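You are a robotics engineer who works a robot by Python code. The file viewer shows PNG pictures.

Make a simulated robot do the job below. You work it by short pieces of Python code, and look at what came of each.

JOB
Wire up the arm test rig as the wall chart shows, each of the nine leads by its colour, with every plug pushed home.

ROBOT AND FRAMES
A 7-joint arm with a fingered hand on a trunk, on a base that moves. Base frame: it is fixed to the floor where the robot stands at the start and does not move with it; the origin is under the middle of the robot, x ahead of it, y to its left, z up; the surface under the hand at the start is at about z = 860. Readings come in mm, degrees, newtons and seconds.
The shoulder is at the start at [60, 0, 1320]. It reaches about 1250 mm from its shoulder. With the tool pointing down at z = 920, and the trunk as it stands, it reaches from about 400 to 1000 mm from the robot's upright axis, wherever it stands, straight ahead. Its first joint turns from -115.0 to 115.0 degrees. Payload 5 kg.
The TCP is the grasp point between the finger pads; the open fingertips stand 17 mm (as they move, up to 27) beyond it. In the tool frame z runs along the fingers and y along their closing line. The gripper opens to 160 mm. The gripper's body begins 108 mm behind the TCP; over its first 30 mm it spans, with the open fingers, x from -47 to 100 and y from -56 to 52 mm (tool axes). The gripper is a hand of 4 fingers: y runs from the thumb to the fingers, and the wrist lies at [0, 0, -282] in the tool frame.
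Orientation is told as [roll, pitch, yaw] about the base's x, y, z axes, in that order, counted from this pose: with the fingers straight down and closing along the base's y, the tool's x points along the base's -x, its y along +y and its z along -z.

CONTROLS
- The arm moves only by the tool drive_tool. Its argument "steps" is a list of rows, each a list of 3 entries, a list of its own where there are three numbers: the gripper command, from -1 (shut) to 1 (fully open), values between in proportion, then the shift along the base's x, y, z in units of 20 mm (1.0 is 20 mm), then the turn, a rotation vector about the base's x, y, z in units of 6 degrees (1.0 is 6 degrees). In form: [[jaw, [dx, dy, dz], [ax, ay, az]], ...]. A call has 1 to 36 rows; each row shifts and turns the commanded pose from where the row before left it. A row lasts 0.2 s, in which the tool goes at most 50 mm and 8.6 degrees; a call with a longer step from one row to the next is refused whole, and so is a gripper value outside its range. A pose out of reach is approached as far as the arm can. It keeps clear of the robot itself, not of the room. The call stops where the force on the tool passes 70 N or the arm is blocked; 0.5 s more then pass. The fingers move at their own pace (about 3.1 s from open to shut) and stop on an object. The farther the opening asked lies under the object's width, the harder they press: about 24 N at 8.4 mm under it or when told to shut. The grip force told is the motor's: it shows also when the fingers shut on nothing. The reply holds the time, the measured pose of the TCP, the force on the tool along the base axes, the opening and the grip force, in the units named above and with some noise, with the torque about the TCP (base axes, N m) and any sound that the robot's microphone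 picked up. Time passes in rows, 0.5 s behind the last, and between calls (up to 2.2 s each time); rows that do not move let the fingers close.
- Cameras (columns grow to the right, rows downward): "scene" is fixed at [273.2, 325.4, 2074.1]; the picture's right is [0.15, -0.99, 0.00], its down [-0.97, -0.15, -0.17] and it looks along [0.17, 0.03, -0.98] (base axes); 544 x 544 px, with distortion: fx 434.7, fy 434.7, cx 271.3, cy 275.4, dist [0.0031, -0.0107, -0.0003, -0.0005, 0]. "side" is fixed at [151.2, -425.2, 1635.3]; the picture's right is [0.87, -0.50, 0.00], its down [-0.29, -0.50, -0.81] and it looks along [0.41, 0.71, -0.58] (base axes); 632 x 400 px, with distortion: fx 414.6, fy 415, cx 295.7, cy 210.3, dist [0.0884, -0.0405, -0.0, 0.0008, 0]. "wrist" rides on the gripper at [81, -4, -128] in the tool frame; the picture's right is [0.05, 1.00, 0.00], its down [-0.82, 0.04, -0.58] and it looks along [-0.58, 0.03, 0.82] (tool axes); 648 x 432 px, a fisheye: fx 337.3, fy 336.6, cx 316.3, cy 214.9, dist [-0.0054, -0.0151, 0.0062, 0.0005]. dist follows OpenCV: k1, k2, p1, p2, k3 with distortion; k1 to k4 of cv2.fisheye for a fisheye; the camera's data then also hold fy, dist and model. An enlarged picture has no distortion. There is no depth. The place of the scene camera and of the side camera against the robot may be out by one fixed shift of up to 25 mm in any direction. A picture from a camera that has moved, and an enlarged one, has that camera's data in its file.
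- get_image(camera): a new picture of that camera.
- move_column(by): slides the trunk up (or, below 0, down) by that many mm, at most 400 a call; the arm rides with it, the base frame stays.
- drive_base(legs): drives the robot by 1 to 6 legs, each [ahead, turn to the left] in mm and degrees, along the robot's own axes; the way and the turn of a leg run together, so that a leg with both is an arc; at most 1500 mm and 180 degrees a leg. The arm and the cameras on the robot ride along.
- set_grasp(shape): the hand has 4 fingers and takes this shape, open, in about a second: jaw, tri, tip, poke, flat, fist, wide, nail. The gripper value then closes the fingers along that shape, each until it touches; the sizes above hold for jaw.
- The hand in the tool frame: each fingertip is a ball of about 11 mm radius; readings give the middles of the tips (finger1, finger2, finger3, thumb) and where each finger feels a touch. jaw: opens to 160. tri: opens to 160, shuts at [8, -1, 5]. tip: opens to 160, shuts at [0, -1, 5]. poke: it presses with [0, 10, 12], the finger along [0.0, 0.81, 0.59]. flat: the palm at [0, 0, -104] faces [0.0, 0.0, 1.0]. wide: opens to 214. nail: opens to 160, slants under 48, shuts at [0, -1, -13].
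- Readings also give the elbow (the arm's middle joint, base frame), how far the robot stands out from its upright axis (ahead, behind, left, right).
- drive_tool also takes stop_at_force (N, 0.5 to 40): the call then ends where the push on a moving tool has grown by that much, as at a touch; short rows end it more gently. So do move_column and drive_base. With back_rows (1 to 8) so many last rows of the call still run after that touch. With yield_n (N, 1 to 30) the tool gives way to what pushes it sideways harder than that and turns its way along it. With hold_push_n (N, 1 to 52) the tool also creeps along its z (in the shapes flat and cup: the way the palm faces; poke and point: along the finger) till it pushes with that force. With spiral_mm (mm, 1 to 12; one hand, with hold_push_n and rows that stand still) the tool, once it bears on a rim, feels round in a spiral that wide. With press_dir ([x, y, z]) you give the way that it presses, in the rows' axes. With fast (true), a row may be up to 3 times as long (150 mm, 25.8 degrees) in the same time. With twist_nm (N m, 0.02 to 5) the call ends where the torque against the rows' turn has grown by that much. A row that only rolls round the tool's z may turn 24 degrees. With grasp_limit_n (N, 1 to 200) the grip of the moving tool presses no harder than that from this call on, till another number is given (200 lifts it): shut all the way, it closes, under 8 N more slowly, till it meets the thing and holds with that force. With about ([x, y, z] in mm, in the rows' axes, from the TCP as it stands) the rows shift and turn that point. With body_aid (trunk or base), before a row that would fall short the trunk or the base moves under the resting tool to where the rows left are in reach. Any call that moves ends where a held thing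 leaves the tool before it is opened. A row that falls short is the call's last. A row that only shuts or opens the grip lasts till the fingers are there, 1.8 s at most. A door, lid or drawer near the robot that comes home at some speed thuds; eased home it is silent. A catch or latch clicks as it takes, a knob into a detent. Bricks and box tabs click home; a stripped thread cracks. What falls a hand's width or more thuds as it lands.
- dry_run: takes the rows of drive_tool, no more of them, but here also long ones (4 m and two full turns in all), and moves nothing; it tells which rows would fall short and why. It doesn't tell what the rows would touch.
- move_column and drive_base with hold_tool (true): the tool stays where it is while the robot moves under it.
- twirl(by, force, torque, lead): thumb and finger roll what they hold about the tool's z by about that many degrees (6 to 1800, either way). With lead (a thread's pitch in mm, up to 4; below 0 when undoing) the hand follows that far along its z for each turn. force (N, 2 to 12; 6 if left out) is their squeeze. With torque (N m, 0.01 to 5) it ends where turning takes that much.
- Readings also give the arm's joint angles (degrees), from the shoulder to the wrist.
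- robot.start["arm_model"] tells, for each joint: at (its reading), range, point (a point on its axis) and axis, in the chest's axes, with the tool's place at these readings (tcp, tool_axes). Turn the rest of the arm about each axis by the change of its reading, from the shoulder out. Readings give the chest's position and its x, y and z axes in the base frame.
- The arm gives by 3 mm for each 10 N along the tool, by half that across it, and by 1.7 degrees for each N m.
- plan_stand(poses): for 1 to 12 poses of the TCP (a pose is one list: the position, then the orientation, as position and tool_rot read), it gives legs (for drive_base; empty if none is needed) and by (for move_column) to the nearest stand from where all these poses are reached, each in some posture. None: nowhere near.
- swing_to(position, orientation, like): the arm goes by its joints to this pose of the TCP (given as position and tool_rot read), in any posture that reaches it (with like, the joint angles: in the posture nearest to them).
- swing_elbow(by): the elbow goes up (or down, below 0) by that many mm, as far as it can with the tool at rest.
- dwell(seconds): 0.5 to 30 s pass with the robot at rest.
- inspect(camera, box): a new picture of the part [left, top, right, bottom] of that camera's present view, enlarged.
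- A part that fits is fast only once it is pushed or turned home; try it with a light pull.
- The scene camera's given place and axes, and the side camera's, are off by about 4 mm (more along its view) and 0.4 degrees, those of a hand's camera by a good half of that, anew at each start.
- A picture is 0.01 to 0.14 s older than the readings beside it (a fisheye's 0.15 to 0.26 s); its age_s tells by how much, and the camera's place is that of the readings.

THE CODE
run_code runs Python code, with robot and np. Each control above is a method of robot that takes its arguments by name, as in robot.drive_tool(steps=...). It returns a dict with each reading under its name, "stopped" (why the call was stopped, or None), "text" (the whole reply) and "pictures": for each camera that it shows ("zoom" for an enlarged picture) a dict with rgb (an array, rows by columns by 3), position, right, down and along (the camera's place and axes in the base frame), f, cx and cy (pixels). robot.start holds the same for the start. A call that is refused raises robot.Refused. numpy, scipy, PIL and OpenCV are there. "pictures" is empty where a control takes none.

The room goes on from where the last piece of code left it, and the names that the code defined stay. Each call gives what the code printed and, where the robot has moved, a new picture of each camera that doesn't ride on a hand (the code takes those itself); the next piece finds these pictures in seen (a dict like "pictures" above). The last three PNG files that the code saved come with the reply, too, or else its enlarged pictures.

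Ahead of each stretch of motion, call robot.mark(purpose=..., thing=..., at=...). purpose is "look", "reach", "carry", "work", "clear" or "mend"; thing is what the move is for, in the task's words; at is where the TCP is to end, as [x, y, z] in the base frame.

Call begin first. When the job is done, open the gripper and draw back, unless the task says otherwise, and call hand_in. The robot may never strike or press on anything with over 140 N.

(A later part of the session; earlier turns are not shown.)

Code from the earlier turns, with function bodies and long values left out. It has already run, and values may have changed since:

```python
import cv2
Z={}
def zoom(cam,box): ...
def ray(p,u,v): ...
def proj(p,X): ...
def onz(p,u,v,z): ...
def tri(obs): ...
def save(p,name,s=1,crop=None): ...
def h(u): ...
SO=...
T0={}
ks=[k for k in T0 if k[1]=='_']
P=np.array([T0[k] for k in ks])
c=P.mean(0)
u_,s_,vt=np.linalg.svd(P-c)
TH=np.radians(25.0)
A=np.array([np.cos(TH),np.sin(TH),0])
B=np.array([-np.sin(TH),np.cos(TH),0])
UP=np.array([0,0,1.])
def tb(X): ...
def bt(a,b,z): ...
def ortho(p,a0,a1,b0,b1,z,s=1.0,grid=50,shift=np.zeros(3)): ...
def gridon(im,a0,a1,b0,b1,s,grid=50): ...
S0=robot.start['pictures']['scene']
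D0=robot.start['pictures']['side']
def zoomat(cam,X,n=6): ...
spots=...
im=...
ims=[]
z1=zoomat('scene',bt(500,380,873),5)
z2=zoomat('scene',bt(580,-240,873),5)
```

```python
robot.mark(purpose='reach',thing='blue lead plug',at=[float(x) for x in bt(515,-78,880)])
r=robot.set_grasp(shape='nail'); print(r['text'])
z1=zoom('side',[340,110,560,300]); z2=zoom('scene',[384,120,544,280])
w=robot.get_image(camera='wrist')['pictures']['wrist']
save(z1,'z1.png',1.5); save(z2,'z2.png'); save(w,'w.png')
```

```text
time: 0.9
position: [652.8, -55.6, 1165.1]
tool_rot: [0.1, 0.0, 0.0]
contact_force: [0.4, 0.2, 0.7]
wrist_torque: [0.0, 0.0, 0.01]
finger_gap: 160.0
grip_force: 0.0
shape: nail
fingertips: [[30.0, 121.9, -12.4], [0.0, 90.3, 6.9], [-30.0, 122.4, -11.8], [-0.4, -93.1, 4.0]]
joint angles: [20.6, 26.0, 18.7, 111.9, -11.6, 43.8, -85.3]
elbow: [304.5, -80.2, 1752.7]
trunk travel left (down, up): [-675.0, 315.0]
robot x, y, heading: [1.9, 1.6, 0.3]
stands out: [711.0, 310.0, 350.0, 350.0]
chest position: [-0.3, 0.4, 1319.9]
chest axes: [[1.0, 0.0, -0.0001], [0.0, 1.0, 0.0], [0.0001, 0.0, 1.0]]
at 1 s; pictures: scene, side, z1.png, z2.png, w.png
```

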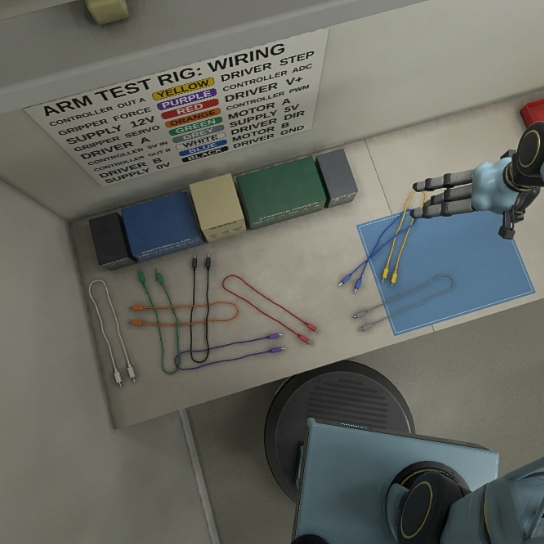

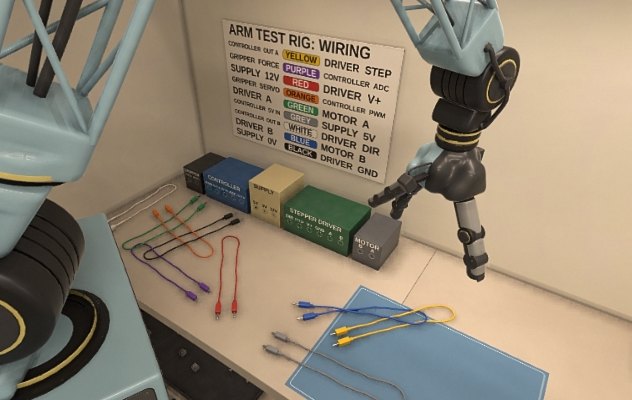

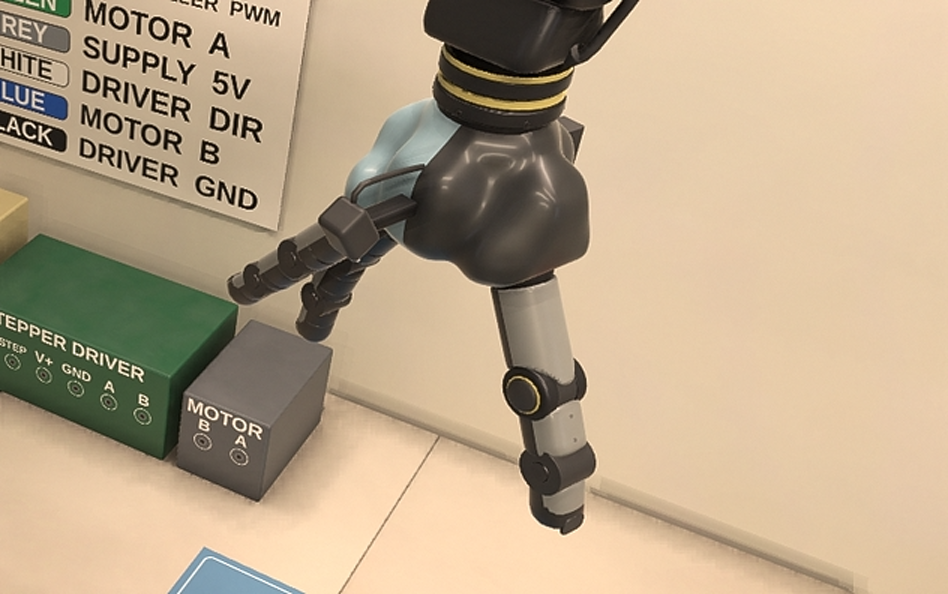

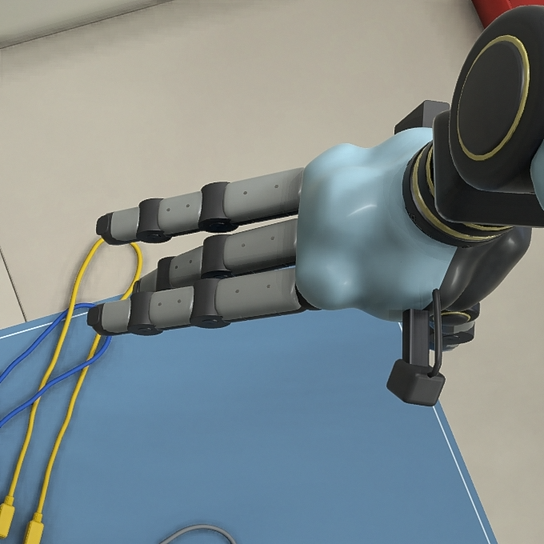

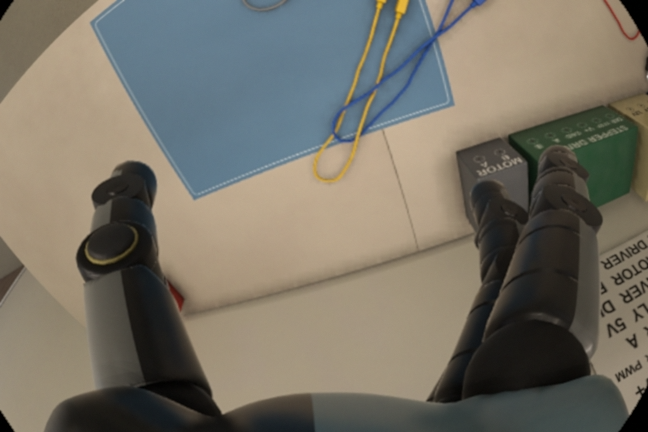

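```python
R_last=r
Z['w1']=zoom('wrist',[440,110,602,218]); Z['w2']=zoom('wrist',[330,0,492,108]); Z['w3']=zoom('wrist',[60,0,222,108]); Z['w4']=zoom('wrist',[130,140,292,248])
save(np.vstack([np.hstack([Z['w1']['rgb'],Z['w2']['rgb']]),np.hstack([Z['w3']['rgb'],Z['w4']['rgb']])]),'w.png')
cs={'m1':(660,-155),'m2':(335,-155),'m3':(335,-572),'m4':(660,-572)}
ims=[];ims2=[]
for k,(a,b) in cs.items():
    Z[k]=zoomat('scene',bt(a,b,878)); ims.append(Z[k]['rgb'])
    Z[k+'s']=zoomat('side',bt(a,b,878)); ims2.append(Z[k+'s']['rgb'])
save(np.vstack([np.hstack(ims[:2]),np.hstack(ims[2:])]),'m.png')
save(np.vstack([np.hstack(ims2[:2]),np.hstack(ims2[2:])]),'ms.png')
for uv in [(0,107),(200,57),(400,5)]:
    print([tb(onz(S0,*uv,z)) for z in (1350,1450,1550)])
for uv in [(222,19),(405,48),(385,184),(232,138)]:
    d=ray(D0,*uv); t=(905-D0['position']@A)/(d@A); print('chart',tb(D0['position']+t*d))
for uv in [(0,0),(200,0),(300,0),(400,0),(600,0)]:
    d=ray(D0,*uv); t=(905-D0['position']@A)/(d@A); print('top of side view',tb(D0['position']+t*d))
```

```text
[array([ 944.9,  527.2, 1350. ]), array([ 867.6,  479.2, 1450. ]), array([ 790.3,  431.1, 1550. ])]
[array([ 939.,  153., 1350.]), array([ 862.5,  156.7, 1450. ]), array([ 786. ,  160.3, 1550. ])]
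[array([ 937.9, -239.8, 1350. ]), array([ 861.6, -181.9, 1450. ]), array([ 785.2, -124. , 1550. ])]
chart [ 905.   477.9 1377.8]
chart [ 905.   -82.7 1381. ]
chart [ 905.   -85.1 1023.1]
chart [ 905.   486.9 1004.5]
top of side view [ 905.  1801.2 1287.5]
top of side view [ 905.   558.  1417.8]
top of side view [ 905.   205.4 1451.8]
top of side view [ 905.   -54.9 1474. ]
top of side view [ 905.  -407.8 1500.3]
at 1 s; pictures: w.png, m.png, ms.png
```

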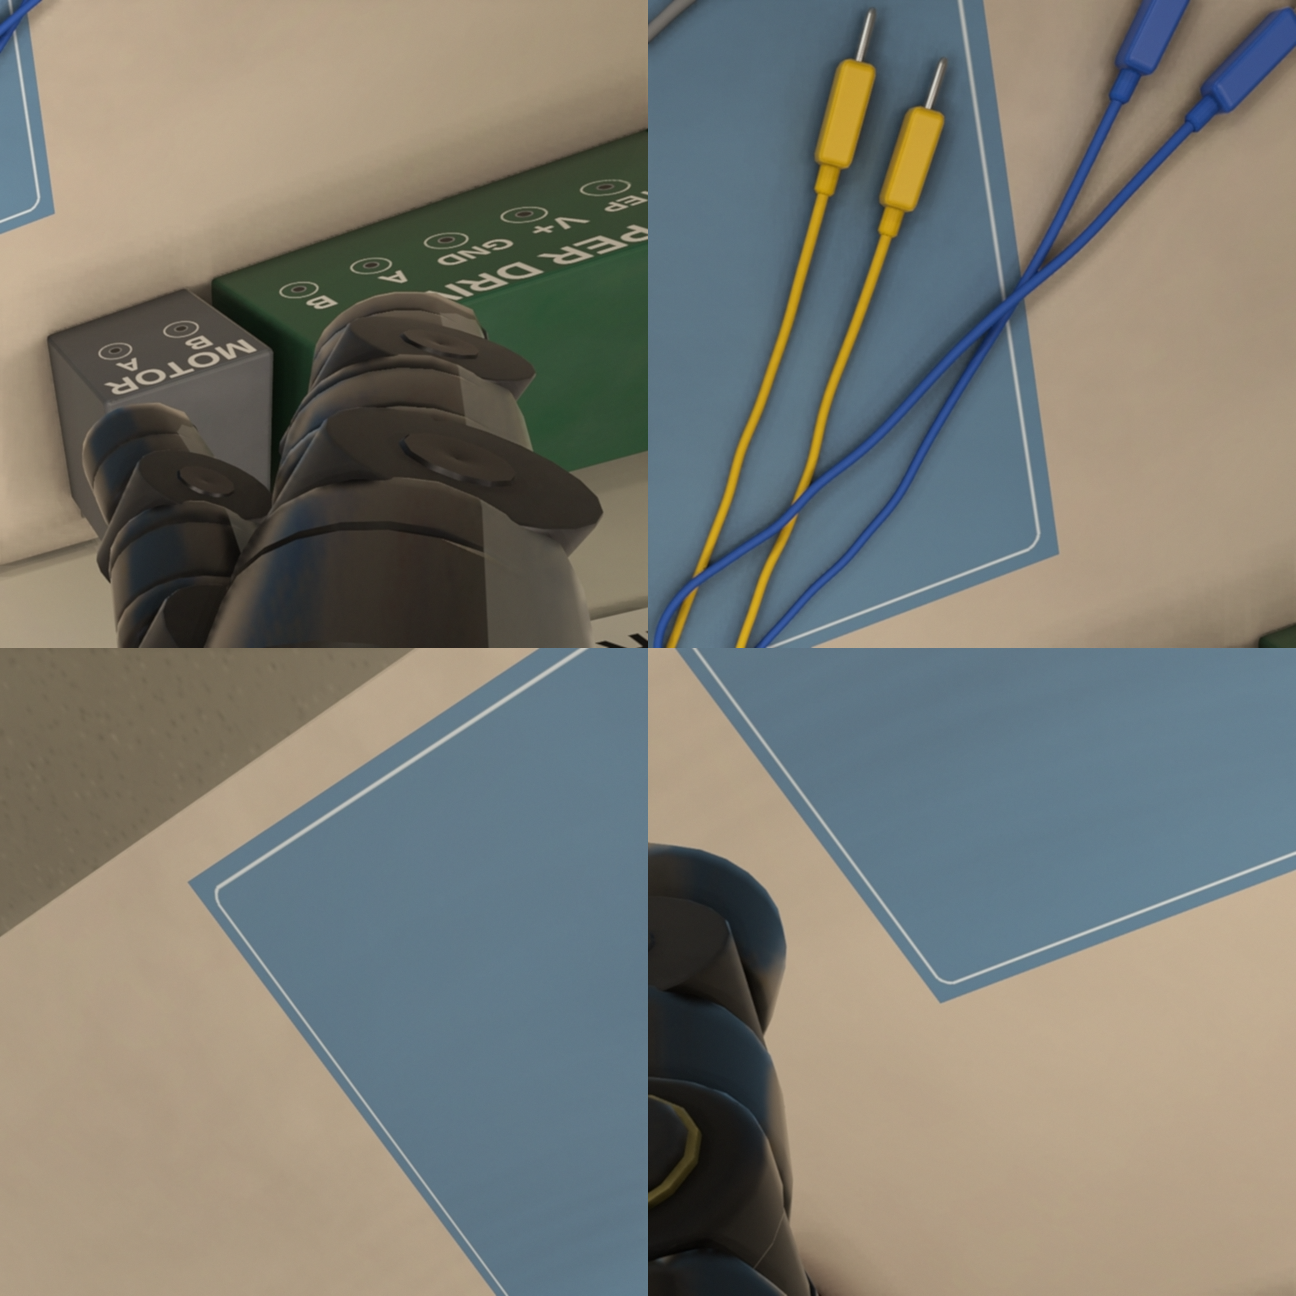

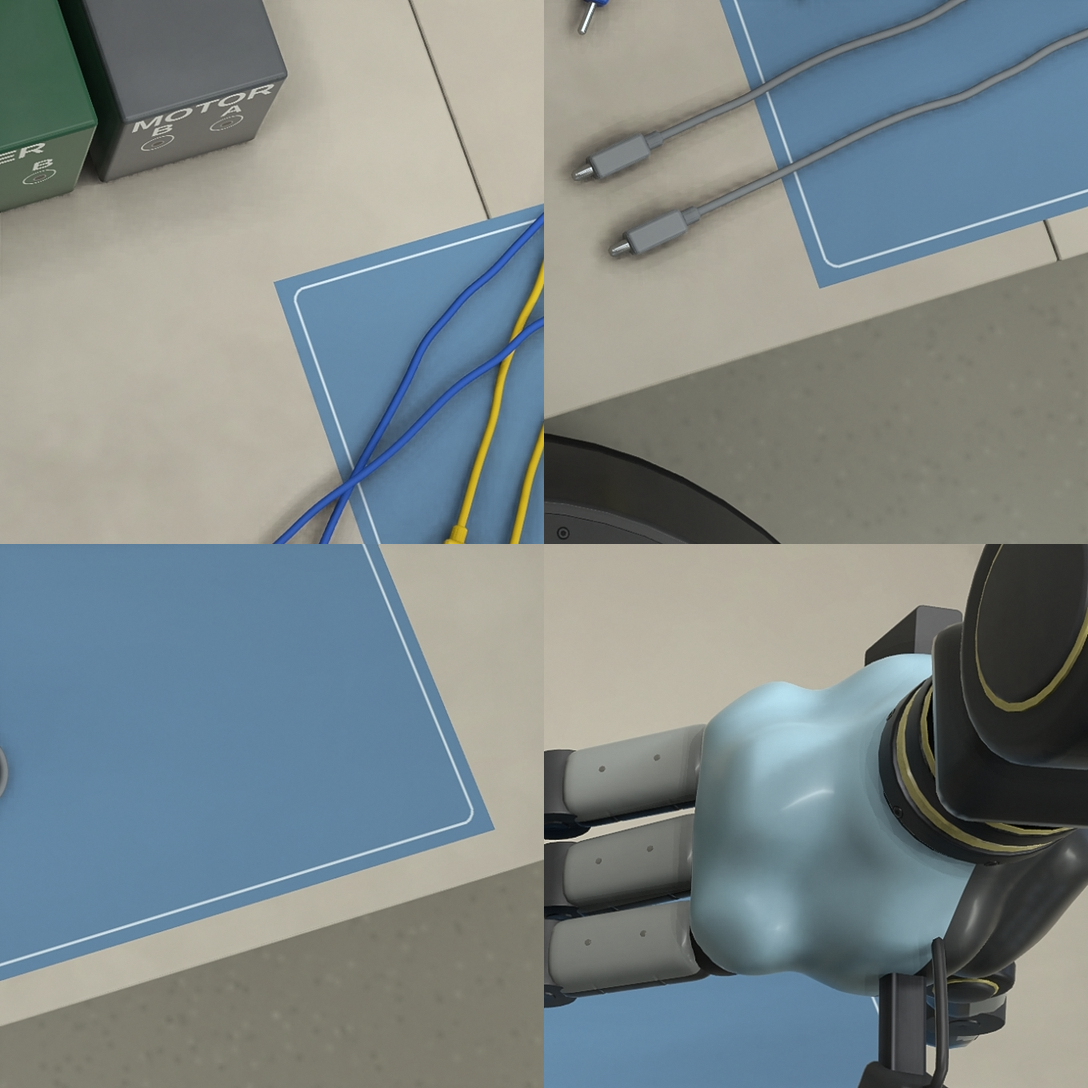

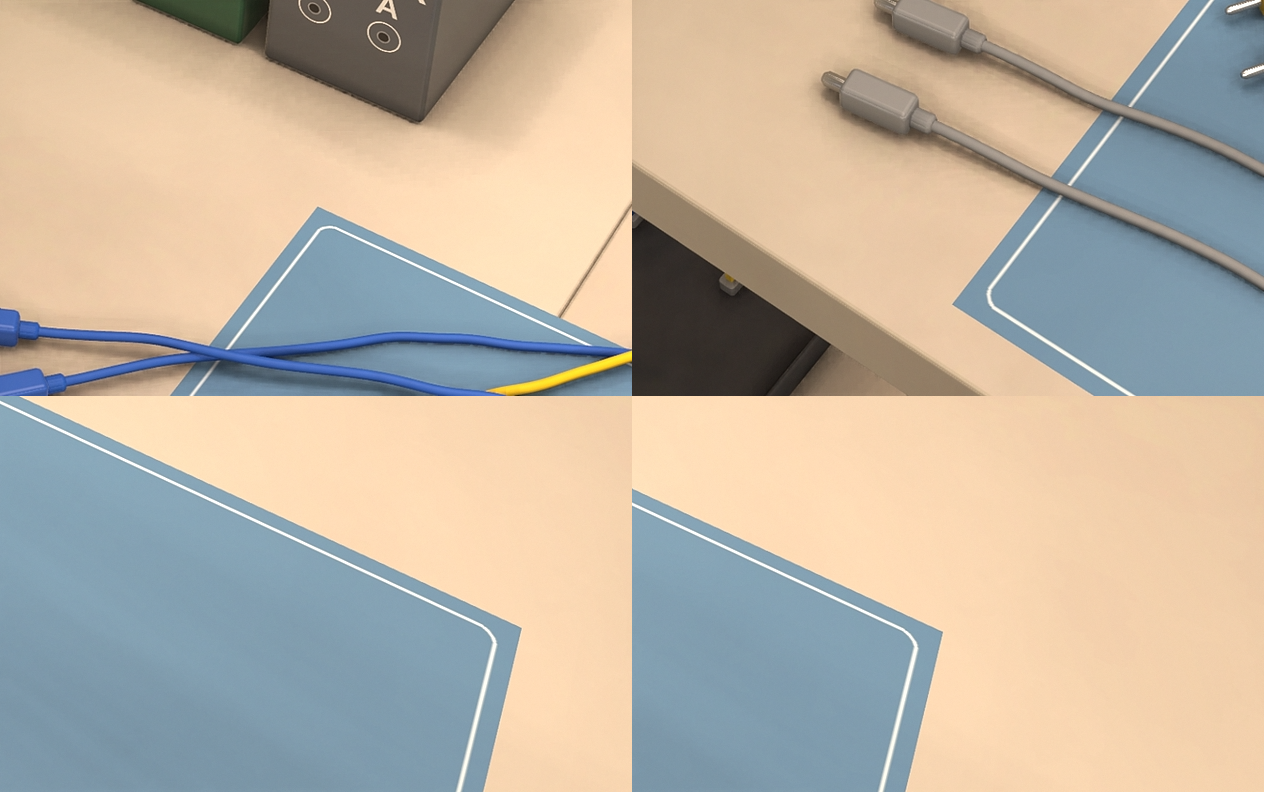

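```python
from scipy.spatial.transform import Rotation as Rot
from scipy.optimize import least_squares
R0=np.diag([-1.,1,-1])
def Rtool(rpy): return Rot.from_euler('xyz',rpy,degrees=True).as_matrix()@R0
def pose(r): return np.array(r['position'],float),Rtool(r['tool_rot'])
print({a:b for a,b in Z['w1'].items() if a!='rgb'})
p0,Rr0=pose(R_last)
for k in ['w1','w2','w3','w4']: Z[k]['cam']='wrist'; Z[k]['R']=Rr0
OBS=[]  # (name, cam, pic, u, v, sigma)
for k,(a,b) in SO.items():
    if k[0]=='c': continue
    OBS.append((k,'side',Z[a[0]],h(a[1]),h(a[2]),0.6)); OBS.append((k,'scene',Z[b[0]],b[1],b[2],0.8))
OBS.append(('D_STEP','side',Z['a2'],h(259),h(308),0.6))
for n,u,v in [('M_A',115,351),('M_B',181,329),('D_B',299,290),('D_A',371,266),('D_GND',446,241),('D_VP',524,214),('D_STEP',605,187)]:
    OBS.append((n,'wrist',Z['w1'],u,v,0.8))
OBS+= [('m1','wrist',Z['w2'],1059-648,554,1),('m3','wrist',Z['w3'],188,882-648,1),('m4','wrist',Z['w4'],940-648,1003-648,1),
 ('m1','scene',Z['m1'],274,282,1),('m2','scene',Z['m2'],820-544,288,1),('m3','scene',Z['m3'],494,829-544,1),
 ('m1','side',Z['m1s'],318,207,1),('m2','side',Z['m2s'],953-632,304,1),('m4','side',Z['m4s'],942-632,632-396,1)]
SK=['G_FORCE','G_SERVO','C_PWM','C_OUTA','C_5VIN','C_ADC','C_OUTB','S_5V','S_0V','S_12V','D_DIR','D_STEP','D_VP','D_GND','D_A','D_B','M_B','M_A']
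SB=dict(zip(SK,np.cumsum([0,-34,-58,-34,-34,-34,-34,-58,-34,-34,-58,-34,-34,-34,-34,-34,-58,-34])))
CAL={'scene':np.zeros(6),'side':np.zeros(6),'wrist':np.zeros(6)}
def fix(p,cam,cal=None):
    c=(cal or CAL)[cam]; q=dict(p)
    if cam=='wrist': dp=p['R']@c[:3]; rv=p['R']@np.radians(c[3:])
    else: dp=c[:3]; rv=np.radians(c[3:])
    M=Rot.from_rotvec(rv).as_matrix()
    q['position']=p['position']+dp
    for k in ('right','down','along'): q[k]=M@p[k]
    return q
def bundle(zprior=(860,5),verbose=True):
    global CAL,SOCK,ZT,ZS,PTS,THS
    mats=sorted({o[0] for o in OBS if o[0][0]=='m'}); free=sorted({o[0] for o in OBS if o[0] not in SB and o[0] not in mats})
    def init(n):
        ob=[(o[2],o[3],o[4]) for o in OBS if o[0]==n]
        return tri(ob)[0]
    x0=np.concatenate([np.zeros(21),[729,528,25,900,860]]+[init(n)[:2] for n in mats]+[init(n) for n in free])
    def un(x):
        cal={'scene':x[0:6]+np.r_[x[18:21],0,0,0],'side':x[6:12]+np.r_[x[18:21],0,0,0],'wrist':x[12:18]}
        a,b,th,zs,zt=x[21:26]; th=np.radians(th); Av=np.array([np.cos(th),np.sin(th),0]); Bv=np.array([-np.sin(th),np.cos(th),0])
        P={k:a*Av+(b+SB[k])*Bv+zs*UP for k in SB}
        for i,n in enumerate(mats): P[n]=np.r_[x[26+2*i:28+2*i],zt+0.3]
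        o=26+2*len(mats)
        for i,n in enumerate(free): P[n]=x[o+3*i:o+3*i+3]
        return cal,P
    def res(x):
        cal,P=un(x); r=[]
        for n,cam,p,u,v,s in OBS: r.append((proj(fix(p,cam,cal),P[n])-[u,v])/s)
        r.append(x[0:3]/4);r.append(x[3:6]/0.3);r.append(x[6:9]/4);r.append(x[9:12]/0.3);r.append(x[12:15]/1.5);r.append(x[15:18]/0.2);r.append(x[18:21]/15); r.append([(x[25]-zprior[0])/zprior[1]])
        return np.concatenate(r)
    s=least_squares(res,x0,loss='soft_l1'); CAL,PTS=un(s.x); SOCK={k:PTS[k] for k in SB}; ZS,ZT=s.x[24:26]; THS=s.x[23]
    sd=np.sqrt(np.diag(np.linalg.inv(s.jac.T@s.jac)))
    if verbose:
        print({k:np.round(v,2).tolist() for k,v in CAL.items()}); print('a,b,th,zs,zt',np.round(s.x[21:26],2).tolist(),np.round(sd[21:26],2).tolist())
        rr=s.fun[:2*len(OBS)].reshape(-1,2); print('rms',rr.std())
        for o,e in zip(OBS,rr):
            if np.abs(e).max()>2: print(o[0],o[1],e*o[5])
    return s
s=bundle()
for k in ['m1','m2','m3','m4']: print(k,tb(PTS[k]))
```

```text
{'position': array([ 573.7,  -58.4, 1293.8]), 'right': array([-0.1,  1. ,  0. ]), 'down': array([0.8, 0. , 0.6]), 'along': array([ 0.6,  0. , -0.8]), 'f': 781.4, 'cx': -300.7, 'cy': 493.5, 'age_s': 0.242}
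{'scene': [16.62, 2.77, -11.55, 0.03, -0.19, 0.12], 'side': [13.52, -0.72, -9.78, 0.1, -0.06, -0.24], 'wrist': [0.1, -0.01, -0.12, -0.14, -0.03, -0.08]}
a,b,th,zs,zt [750.23, 519.46, 25.25, 900.65, 859.62] [2.19, 2.33, 0.17, 1.65, 1.63]
rms 0.32865740343695427
m1 [ 680.3 -160.1  859.9]
m2 [ 350.9 -161.6  859.9]
m3 [ 352.5 -580.6  859.9]
m4 [ 681.7 -579.   859.9]
at 1 s; pictures: none, as the robot has not moved
```

```python
from scipy.spatial import ConvexHull
from scipy.ndimage import map_coordinates, gaussian_filter
TH=np.radians(25.15); A=np.array([np.cos(TH),np.sin(TH),0]); B=np.array([-np.sin(TH),np.cos(TH),0])
def Rz(d): return Rot.from_euler('z',d,degrees=True).as_matrix()
def Rx(d): return Rot.from_euler('x',d,degrees=True).as_matrix()
def Ry(d): return Rot.from_euler('y',d,degrees=True).as_matrix()
LAST={'r':R_last}
def Zm(cam,X,n=6,mm=None):
    """calibrated enlarged picture round the point X"""
    if cam=='wrist':
        g=robot.get_image(camera='wrist'); p=g['pictures']['wrist']; p['R']=pose(LAST['r'])[1]
    else: p=robot.start['pictures'][cam]
    u,v=proj(fix(p,cam),X); H,W=p['rgb'].shape[:2]
    w=W/n; hh=H/n
    if cam=='wrist': w=hh=W/n
    l=min(max(u-w/2,0),W-w); t=min(max(v-hh/2,0),H-hh)
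    z=zoom(cam,[l,t,l+w,t+hh])
    if cam=='wrist': z['R']=p['R']
    q=fix(z,cam); q['raw']=z; q['cam']=cam
    return q
# plug model: convex parts as support functions
DIM=dict(hl=13.,hw=6.2,hh=6.2,er=1.8,pl=14.,pr=1.75,rl=8.,rr=3.4)
def support(part,n,D):
    if part=='body':
        e=D['er']; return np.sign(n)*np.array([D['hl']-e,D['hw']-e,D['hh']-e])+e*n
    if part=='pin':
        r=D['pr']; return np.stack([np.where(n[:,0]>0,D['hl']+D['pl']-r,D['hl']-r),0*n[:,0],0*n[:,0]],-1)+r*n
    if part=='rel':
        e=1.0; r=D['rr']-e; m=n.copy(); m[:,0]=0; m/=np.maximum(np.linalg.norm(m,axis=1,keepdims=True),1e-9)
        return np.stack([np.where(n[:,0]>0,-D['hl']+1,-D['hl']-D['rl']+e),0*n[:,0],0*n[:,0]],-1)+r*m+e*n
_d=np.random.RandomState(0).randn(1500,3); _d/=np.linalg.norm(_d,axis=1,keepdims=True)
def outline(p,c,R,D,step=1.0):
    """3D silhouette points (plug frame generator) and 2D normals"""
    out={}; hulls={}
    for part in ('body','pin','rel'):
        P=support(part,_d,D); uv=proj(p,c+P@R.T); H=ConvexHull(uv); hulls[part]=H
        idx=H.vertices; n0=[];n1=[];tt=[];nn=[]
        sc=p['f']/np.linalg.norm(c-p['position']); acc=0
        for i,j in zip(idx,np.roll(idx,-1)):
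            L=np.linalg.norm(uv[j]-uv[i]); e=(uv[j]-uv[i])/max(L,1e-9); s_=step*sc*(0.5 if part=='pin' else 1)
            while acc<L:
                n0.append(i);n1.append(j);tt.append(acc/L);nn.append([e[1],-e[0]]); acc+=s_
            acc-=L
        out[part]=[np.array(n0),np.array(n1),np.array(tt),np.array(nn)]
    def pts(part,D_):
        n0,n1,tt,nn=out[part]; return support(part,_d[n0],D_)*(1-tt[:,None])+support(part,_d[n1],D_)*tt[:,None]
    for part in out:
        uv=proj(p,c+pts(part,D)@R.T); keep=np.ones(len(uv),bool)
        for o in hulls:
            if o!=part: keep&=(uv@hulls[o].equations[:,:2].T+hulls[o].equations[:,2]).max(1)>0.4*sc
        if part=='rel':
            P=pts(part,D); keep&=P[:,0]>-D['hl']-D['rl']+1
        out[part]=[x[keep] for x in out[part]]
    f=lambda D_: np.vstack([pts(k,D_) for k in out if len(out[k][0])])
    return f,np.vstack([out[k][3] for k in out if len(out[k][0])])
def edges(p,uv,nn,rng):
    if 'fl' not in p: p['fl']=gaussian_filter(np.sqrt(p['rgb'].astype(float)),(0.8,0.8,0))
    s_=np.arange(-rng,rng+0.01,0.25); tg=np.stack([-nn[:,1],nn[:,0]],-1); prof=0
    for o in (-1.5,0,1.5):
        q=uv[:,None]+s_[None,:,None]*nn[:,None]+o*tg[:,None]
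        prof=prof+np.stack([map_coordinates(p['fl'][...,ch],[q[...,1],q[...,0]],order=1,mode='nearest') for ch in range(3)],-1)/3
    g=np.gradient(prof,axis=1)*4; gm=g.mean(-1,keepdims=True)
    g=np.sqrt((gm[...,0]**2)+4*((g-gm)**2).sum(-1))
    i=(g*np.exp(-0.5*(s_/(rng*0.8))**2)).argmax(1); gs=g[np.arange(len(i)),i]
    H,W=p['rgb'].shape[:2]
    ok=(i>0)&(i<len(s_)-1)&(uv[:,0]>2)&(uv[:,1]>2)&(uv[:,0]<W-3)&(uv[:,1]<H-3)
    return s_[i],np.where(ok,np.minimum(gs/0.25,1),0)
def fitplug(pics,c,R,D,sig,dims=(),rngs=(2.5,1.5,1.0,0.6,0.5),occl=None):
    """sig: prior sigmas for x,y,z (plug frame, mm) and roll,pitch,yaw (deg)"""
    c0=np.array(c,float); R0_=R.copy(); x=np.zeros(6+len(dims)); sig=np.array(list(sig)+[1.5]*len(dims),float)
    def un(x):
        D_=dict(D); 
        for k,v in zip(dims,x[6:]): D_[k]=D[k]+v
        return c0+R0_@x[:3],R0_@Rot.from_rotvec(np.radians(x[3:6])).as_matrix(),D_
    for rg in rngs:
        c,R,D_=un(x); data=[]
        for p in pics:
            f,nn=outline(p,c,R,D_); uv=proj(p,c+f(D_)@R.T); sc=p['f']/np.linalg.norm(c-p['position'])
            d,w=edges(p,uv,nn,max(rg*sc,1.5))
            if occl is not None: w=w*occl(p,c+f(D_)@R.T)
            data.append((p,f,nn,uv+d[:,None]*nn,w,max(0.6,0.12*sc)))
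        def res(x):
            c,R,D_=un(x)
            return np.concatenate([(((proj(p,c+f(D_)@R.T)-t)*nn).sum(1)*w/sg) for p,f,nn,t,w,sg in data])
        wts=1
        for it in range(3):
            r0=res(x); wts=1/np.sqrt(1+(r0/(1+rg))**2)
            s=least_squares(lambda x:np.concatenate([res(x)*wts*0.5,x/sig]),x,max_nfev=5); x=s.x
    sd=np.sqrt(np.diag(np.linalg.inv(s.jac.T@s.jac)))
    return (*un(x),sd)
def overlay(p,c,R,D,mm=32,size=420,extra=()):
    u,v=proj(p,c); sc=p['f']/np.linalg.norm(c-p['position']); k=size/(2*mm*sc)
    M=np.array([[k,0,size/2-k*u],[0,k,size/2-k*v]]); im=cv2.warpAffine(p['rgb'],M,(size,size),flags=cv2.INTER_CUBIC)
    f,nn=outline(p,c,R,D); uv=proj(p,c+f(D)@R.T)*k+M[:,2]
    for q in uv: cv2.circle(im,(int(q[0]*16),int(q[1]*16)),14,(255,0,255),-1,cv2.LINE_AA,4)
    for X in extra:
        q=proj(p,X)*k+M[:,2]; cv2.drawMarker(im,(int(round(q[0])),int(round(q[1]))),(0,255,255),cv2.MARKER_CROSS,10,1)
    return im
def head(R): return np.degrees(np.arctan2(R[1,0],R[0,0]))
def old2new(a,b):
    t=np.radians(25); X=a*np.array([np.cos(t),np.sin(t),0])+b*np.array([-np.sin(t),np.cos(t),0])+878*UP
    u,v=proj(S0,X); return onz(fix(S0,'scene'),u,v,ZT+6.2)
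ims=[]
for (a,b,hd) in [(518,-77.5,116.6),(495,-105,142),(395,84,219),(502,-187,146)]:
    c=old2new(a,b); pics=[Zm('scene',c),Zm('side',c)]
    c,R,D,sd=fitplug(pics,c,Rz(hd+25),DIM,[3,3,2,1,1,5],dims=('hl','hw','hh','pl','pr','rl','rr','er'))
    print(tb(c),round(head(R)-25.15,1),{k:round(v,2) for k,v in D.items()})
    ims.append(np.vstack([overlay(p,c,R,D,size=330) for p in pics]))
save(np.hstack(ims),'fit.png')
```

```text
[538.7 -84.3 865.7] 116.8 {'hl': np.float64(13.64), 'hw': np.float64(5.84), 'hh': np.float64(5.99), 'er': np.float64(2.7), 'pl': np.float64(14.75), 'pr': np.float64(0.9), 'rl': np.float64(8.0), 'rr': np.float64(3.46)}
[ 515.7 -112.3  866. ] 140.1 {'hl': np.float64(13.39), 'hw': np.float64(5.39), 'hh': np.float64(5.92), 'er': np.float64(1.75), 'pl': np.float64(15.31), 'pr': np.float64(0.71), 'rl': np.float64(8.0), 'rr': np.float64(3.47)}
[414.2  77.  865.3] -140.1 {'hl': np.float64(13.62), 'hw': np.float64(5.66), 'hh': np.float64(5.97), 'er': np.float64(2.34), 'pl': np.float64(13.25), 'pr': np.float64(0.57), 'rl': np.float64(8.0), 'rr': np.float64(3.43)}
[ 522.3 -193.7  865.9] 144.8 {'hl': np.float64(13.37), 'hw': np.float64(5.28), 'hh': np.float64(5.92), 'er': np.float64(1.47), 'pl': np.float64(13.57), 'pr': np.float64(0.71), 'rl': np.float64(8.0), 'rr': np.float64(3.44)}
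at 1 s; pictures: fit.png
```

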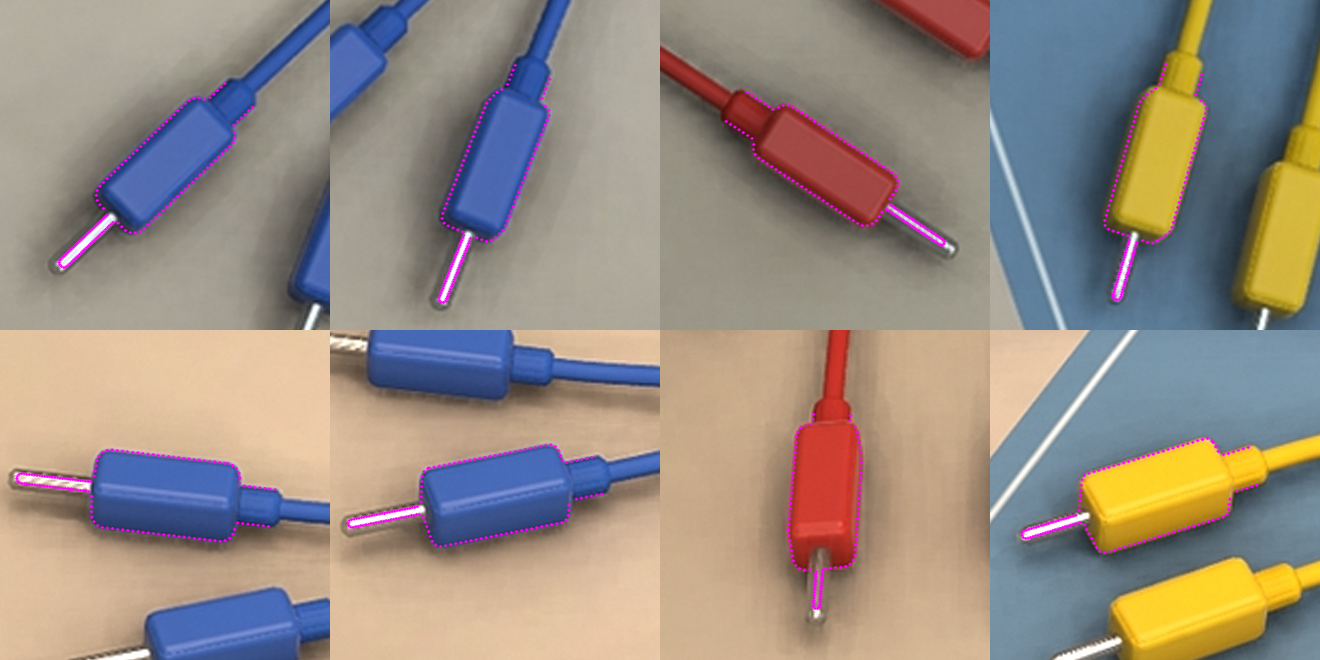

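```python
DIM=dict(hl=13.4,hw=5.7,hh=5.8,er=2.0,pl=16.,pr=2.0,rl=8.,rr=3.45)
PIN={'blue':(16,2.),'green':(16,2.),'red':(15,1.8),'black':(15,1.8),'yellow':(14,1.7),'white':(14,1.7),'purple':(14,1.7),'orange':(14,1.7),'grey':(10,2.75)}
def dim(col): D=dict(DIM); D['pl'],D['pr']=PIN[col]; return D
HS=25.15
def Rh(psi,phi,rho):
    f=np.radians(phi)
    M=np.array([[np.cos(f),0,np.sin(f)],[0,-1,0],[np.sin(f),0,-np.cos(f)]])
    return Rz(psi)@Rx(-rho)@M
def angles(R,near):
    s=least_squares(lambda x:(Rh(*x)-R).ravel(),near); return s.x
PINCH=np.array([0,-1,5.])
ST={'ang':np.array([180.,0,0]),'gap':160.,'cmd':None}
def jaw(g): return float(np.clip(g/80-1,-1,1))
def show(r,full=False):
    p,R=pose(r); an=angles(R,ST['ang'])
    print('t',r['time'],'pinch(tb)',tb(p+R@PINCH),'ang',an-[HS,0,0],'F(tb)',tb(r['contact_force']),'gap',r['finger_gap'],'grip',r['grip_force'],'stop',r['stopped'])
    if full: print(r['text'])
    else:
        for l in r['text'].split('\n'):
            if not any(l.startswith(k) for k in ('time','position','tool_rot','contact_force','wrist_torque','finger_gap','grip_force','shape','fingertips','joint angles','elbow','trunk travel','robot x','stands out','chest')): print('   ',l)
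def call(rows,**kw):
    r=robot.drive_tool(steps=rows,**kw); LAST['r']=r; ST['ang']=angles(pose(r)[1],ST['ang']); return r
from scipy.interpolate import PchipInterpolator, CubicSpline
def plan(wps,gap,vmax=38.,wmax=8.0,ramp=3,start=None,blend=0.5):
    """wps: list of (pinch point, (psi,phi,rho)); smooth rows through them"""
    if start is None:
        p,R=pose(LAST['r']); an=angles(R,ST['ang']); q0=np.r_[p+R@PINCH,an]
    else: q0=np.r_[start[0],start[1]]
    Q=np.array([q0]+[np.r_[w[0],w[1]] for w in wps])
    d=np.sqrt(np.maximum(np.linalg.norm(np.diff(Q[:,:3],axis=0),axis=1)/vmax,np.linalg.norm(np.diff(Q[:,3:],axis=0),axis=1)/wmax)+1e-4)
    t=np.r_[0,np.cumsum(d)]; f=PchipInterpolator(t,Q)
    ss=np.linspace(0,t[-1],400); q=f(ss); Rs=Rot.from_matrix([Rh(*x[3:]) for x in q]); P=q[:,:3]-Rs.apply(PINCH)
    c=np.maximum(np.linalg.norm(np.diff(P,axis=0),axis=1)/vmax,np.degrees((Rs[1:]*Rs[:-1].inv()).magnitude())/wmax)+1e-9
    C=np.r_[0,np.cumsum(c)]
    n=1
    while True:
        k=np.arange(n); v=np.minimum(1,np.minimum((k+1)/ramp,(n-k)/(ramp+0.5)))
        if v.sum()>=C[-1]: break
        n+=1
    s_=np.interp(np.r_[0,np.cumsum(v)]/v.sum()*C[-1],C,ss); q=f(s_)
    Rs=Rot.from_matrix([Rh(*x[3:]) for x in q]); P=q[:,:3]-Rs.apply(PINCH)
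    rows=[]
    for i in range(n):
        g=gap(i/max(n-1,1),q[i+1]) if callable(gap) else gap
        rows.append([jaw(g),((P[i+1]-P[i])/20).round(5).tolist(),(np.degrees((Rs[i+1]*Rs[i].inv()).as_rotvec())/6).round(5).tolist()])
    return rows,q
def go(wps,gap,vmax=38.,wmax=8.0,ramp=3,dry=True,**kw):
    rows,q=plan(wps,gap,vmax,wmax,ramp)
    for i in range(0,len(rows),36):
        ST['ang']=q[min(i+36,len(rows))][3:].copy()
        r=call(rows[i:i+36],**kw)
        if r['stopped']: break
    show(r); print('   rows',len(rows),'err',tb(pose(r)[0]+pose(r)[1]@PINCH-wps[-1][0]),ST['ang']-wps[-1][1],'q',r['joint angles'])
    return r
def mark(purpose,thing,X): robot.mark(purpose=purpose,thing=thing,at=[round(float(x),1) for x in X])
def locate(col,a,b,hd,cams=('scene','side'),rngs=(3,2,1.2,0.7,0.5)):
    c=bt(a,b,ZT+5.8); pics=[Zm(k,c) for k in cams]
    c,R,D,sd=fitplug(pics,c,Rz(hd+HS),dim(col),[4,4,0.3,1,1,8],rngs=rngs)
    print(col,tb(c),round(head(R)-HS,1),'sd',np.round(sd,2).tolist())
    return c,R,[overlay(p,c,R,D,size=330) for p in pics]
c,R,ims=locate('blue',538.7,-84.3,116.8)
PL=(c,R); psi=head(R)
tgt=c-4*R[:,0]; tgt[2]=ZT+11
rows,q=plan([(tgt+[0,0,45],(psi,42,4))],20)
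print(len(rows)); print(robot.dry_run(steps=rows)['text'])
```

```text
blue [539.  -84.5 865.4] 115.9 sd [0.09, 0.06, 0.09, 0.76, 0.33, 0.21]
12
every row is in reach
fingertips at the last pose, as now bent (base frame): [[595.0, 250.0, 958.0], [584.0, 221.0, 921.0], [632.0, 225.0, 918.0], [471.0, 78.0, 911.0]]
at 1 s; pictures: scene, side, 060_zoom.png, 061_zoom.png
```

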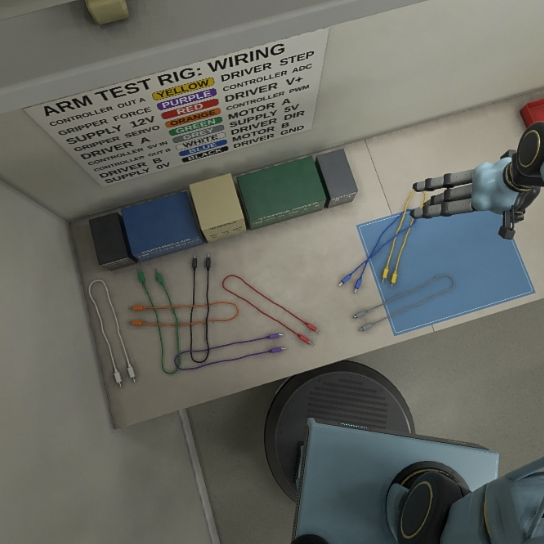

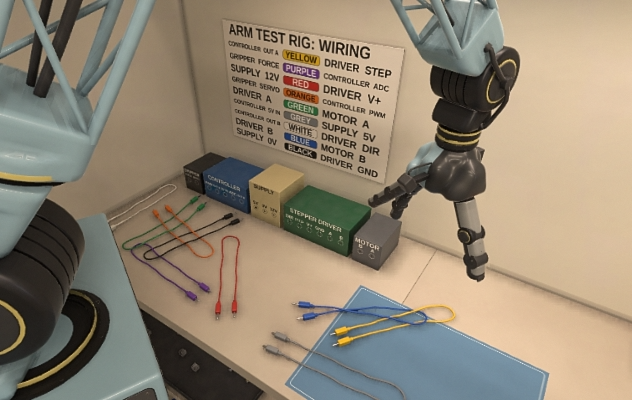

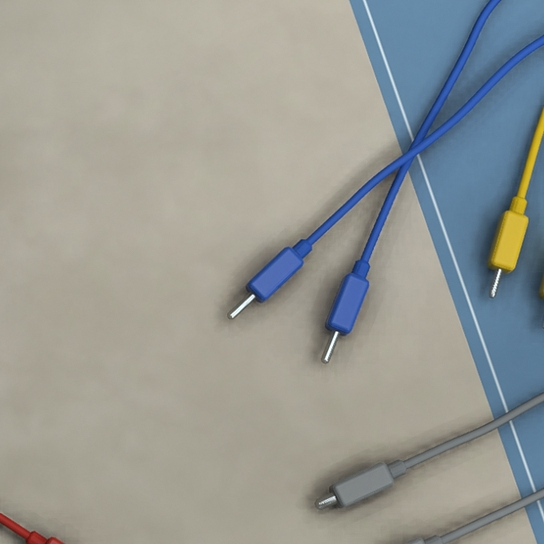

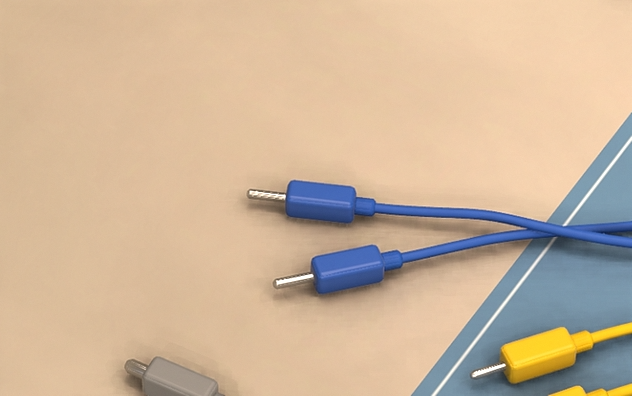

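```python
mark('reach','blue lead, first plug',tgt)
LAST['r']=robot.set_grasp(shape='tip')
r=go([(tgt+[0,0,45],(psi,42,4))],20,vmax=28,wmax=6)
print(r['fingertips'])
def wrist():
    p=robot.get_image(camera='wrist')['pictures']['wrist']; p['R']=pose(LAST['r'])[1]; q=fix(p,'wrist'); q['raw']=p; return q
w=wrist(); save(w,'w.png',1.5)
z=Zm('wrist',c,4); save(z,'z.png')
z2=Zm('side',tgt+[0,0,60],3); save(z2,'z2.png')
```

```text
t 5.5 pinch(tb) [541.9 -88.5 914.9] ang [115.9  41.9   4. ] F(tb) [-0.2  0.2  0.9] gap 20.4 grip 0.1 stop None
    joints allow a turn about the tool's z of: [280.0, -170.0]
   rows 15 err [ 1.2 -0.4 -0.7] [ 0.1 -0.1  0. ] q [16.4, 59.5, 22.6, 107.7, 11.8, 47.3, -62.0]
[[29.6, 123.6, -12.5], [0.1, 20.4, 6.0], [-29.7, 123.1, -13.3], [-0.6, -23.0, 3.7]]
at 5 s; pictures: scene, side, w.png, z.png, z2.png
```

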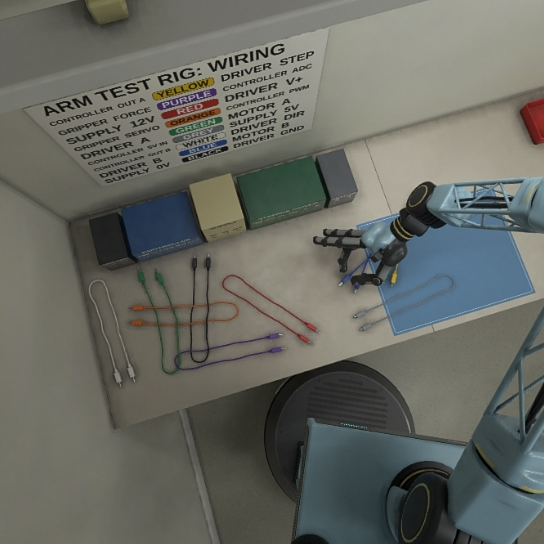

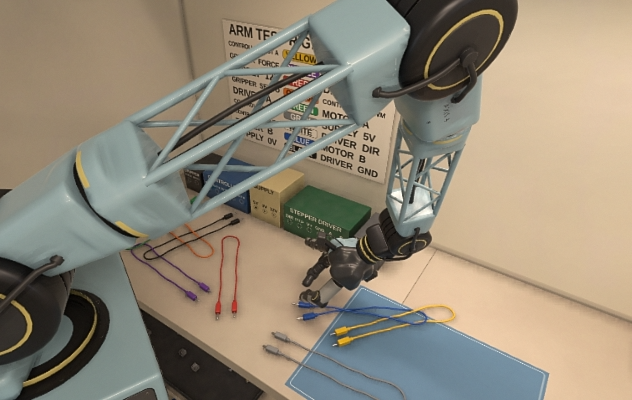

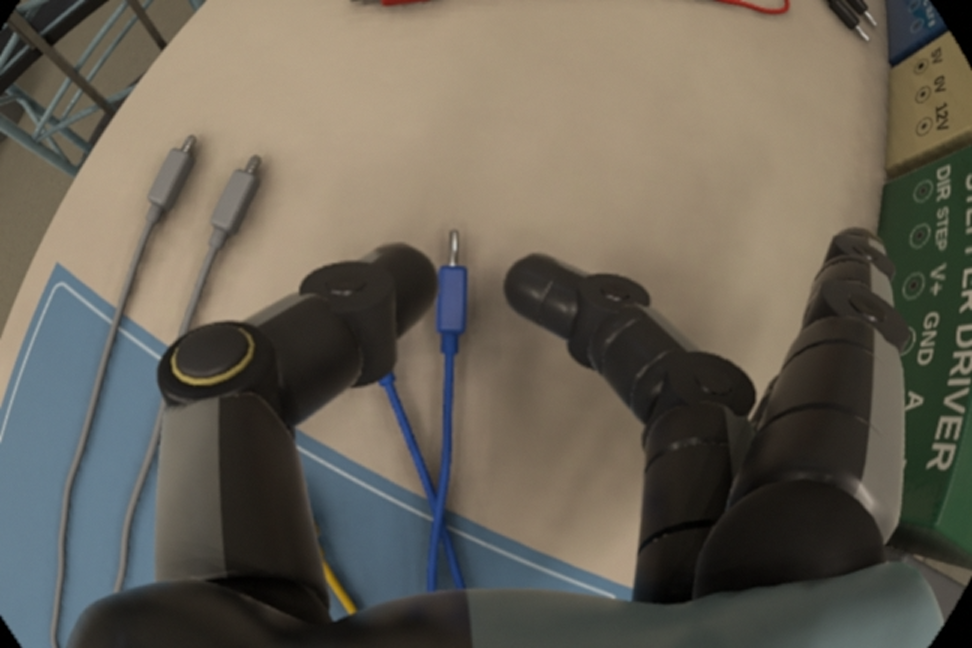

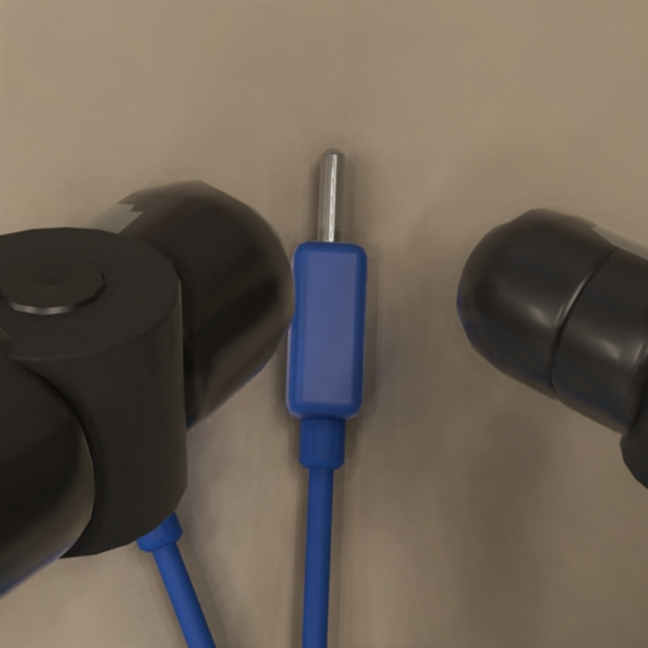

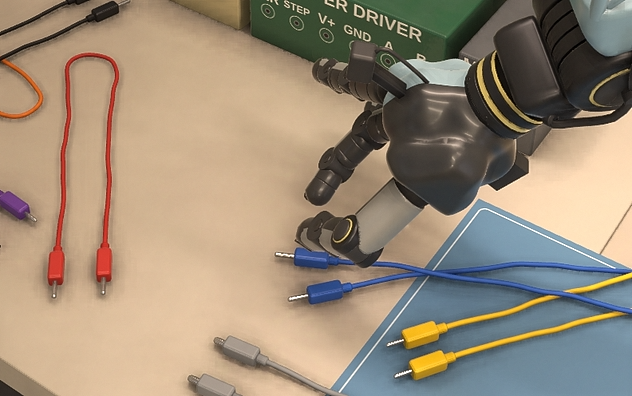

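```python
p,R=pose(LAST['r'])
def intool(pic,u,v,x):
    o=R.T@(pic['position']-p); d=R.T@ray(pic,u,v); return o+d*(x-o[0])/d[0]
for n,(u,v),x in [('thumb tip',(402,280),0),('thumb j3',(340,290),15),('thumb j2',(212,352),18),('f tip',(535,287),0),('f j3',(615,290),12),('f j2',(718,372),13),('f1 j3',(868,250),42),('f1 j2',(858,303),43)]:
    print(n,intool(w,(u+.5)/1.5-.5,(v+.5)/1.5-.5,x))
X,e=tri([(w,212/1.5,352/1.5),(z2,343,230)]); print(R.T@(X-p),e)
c2,R2,D,sd=fitplug([z],PL[0],PL[1],dim('blue'),[4,4,0.2,1,1,4],dims=('hl','hw','er','pl','pr','rl','rr'),rngs=(4,2,1,0.6,0.4,0.3))
print(tb(c2),head(R2)-HS,{k:round(float(v),2) for k,v in D.items()})
za=Zm('wrist',SOCK['S_0V'],6); zb=Zm('wrist',SOCK['D_STEP'],6)
print([proj(za,SOCK[k]) for k in ('S_5V','S_0V','S_12V')],[proj(zb,SOCK[k]) for k in ('D_DIR','D_STEP','D_VP')])
save(np.hstack([za['rgb'],zb['rgb'],overlay(z,c2,R2,D,size=648)]),'z.png')
z3=Zm('side',tgt+[0,0,60],6); z4=Zm('scene',tgt+[0,0,70],6)
save(np.hstack([cv2.resize(z3['rgb'],(868,544)),z4['rgb']]),'z3.png')
```

```text
thumb tip [  0.  -22.   10.7]
thumb j3 [ 15.  -34.1 -20.5]
thumb j2 [ 18.  -56.4 -51.8]
f tip [ 0.  20.9  9.9]
f j3 [12.  40.7 -9.4]
f j2 [ 13.   58.6 -45.9]
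f1 j3 [ 42.  110.1 -27.2]
f1 j2 [ 43.   78.  -59.4]
[ 17.4 -56.7 -51.3] [0.07960019459075558, 0.07960019459073892]
[538.4 -84.8 865.4] 115.30327071081197 {'hl': 13.7, 'hw': 5.66, 'hh': 5.8, 'er': 2.66, 'pl': 16.0, 'pr': 0.0, 'rl': 8.0, 'rr': 3.53}
[array([396.4, 475.2]), array([382.2, 516.9]), array([367.4, 560.5])] [array([376.2, 257. ]), array([342.3, 356.9]), array([306.7, 461.7])]
at 5 s; pictures: z.png, z3.png
```

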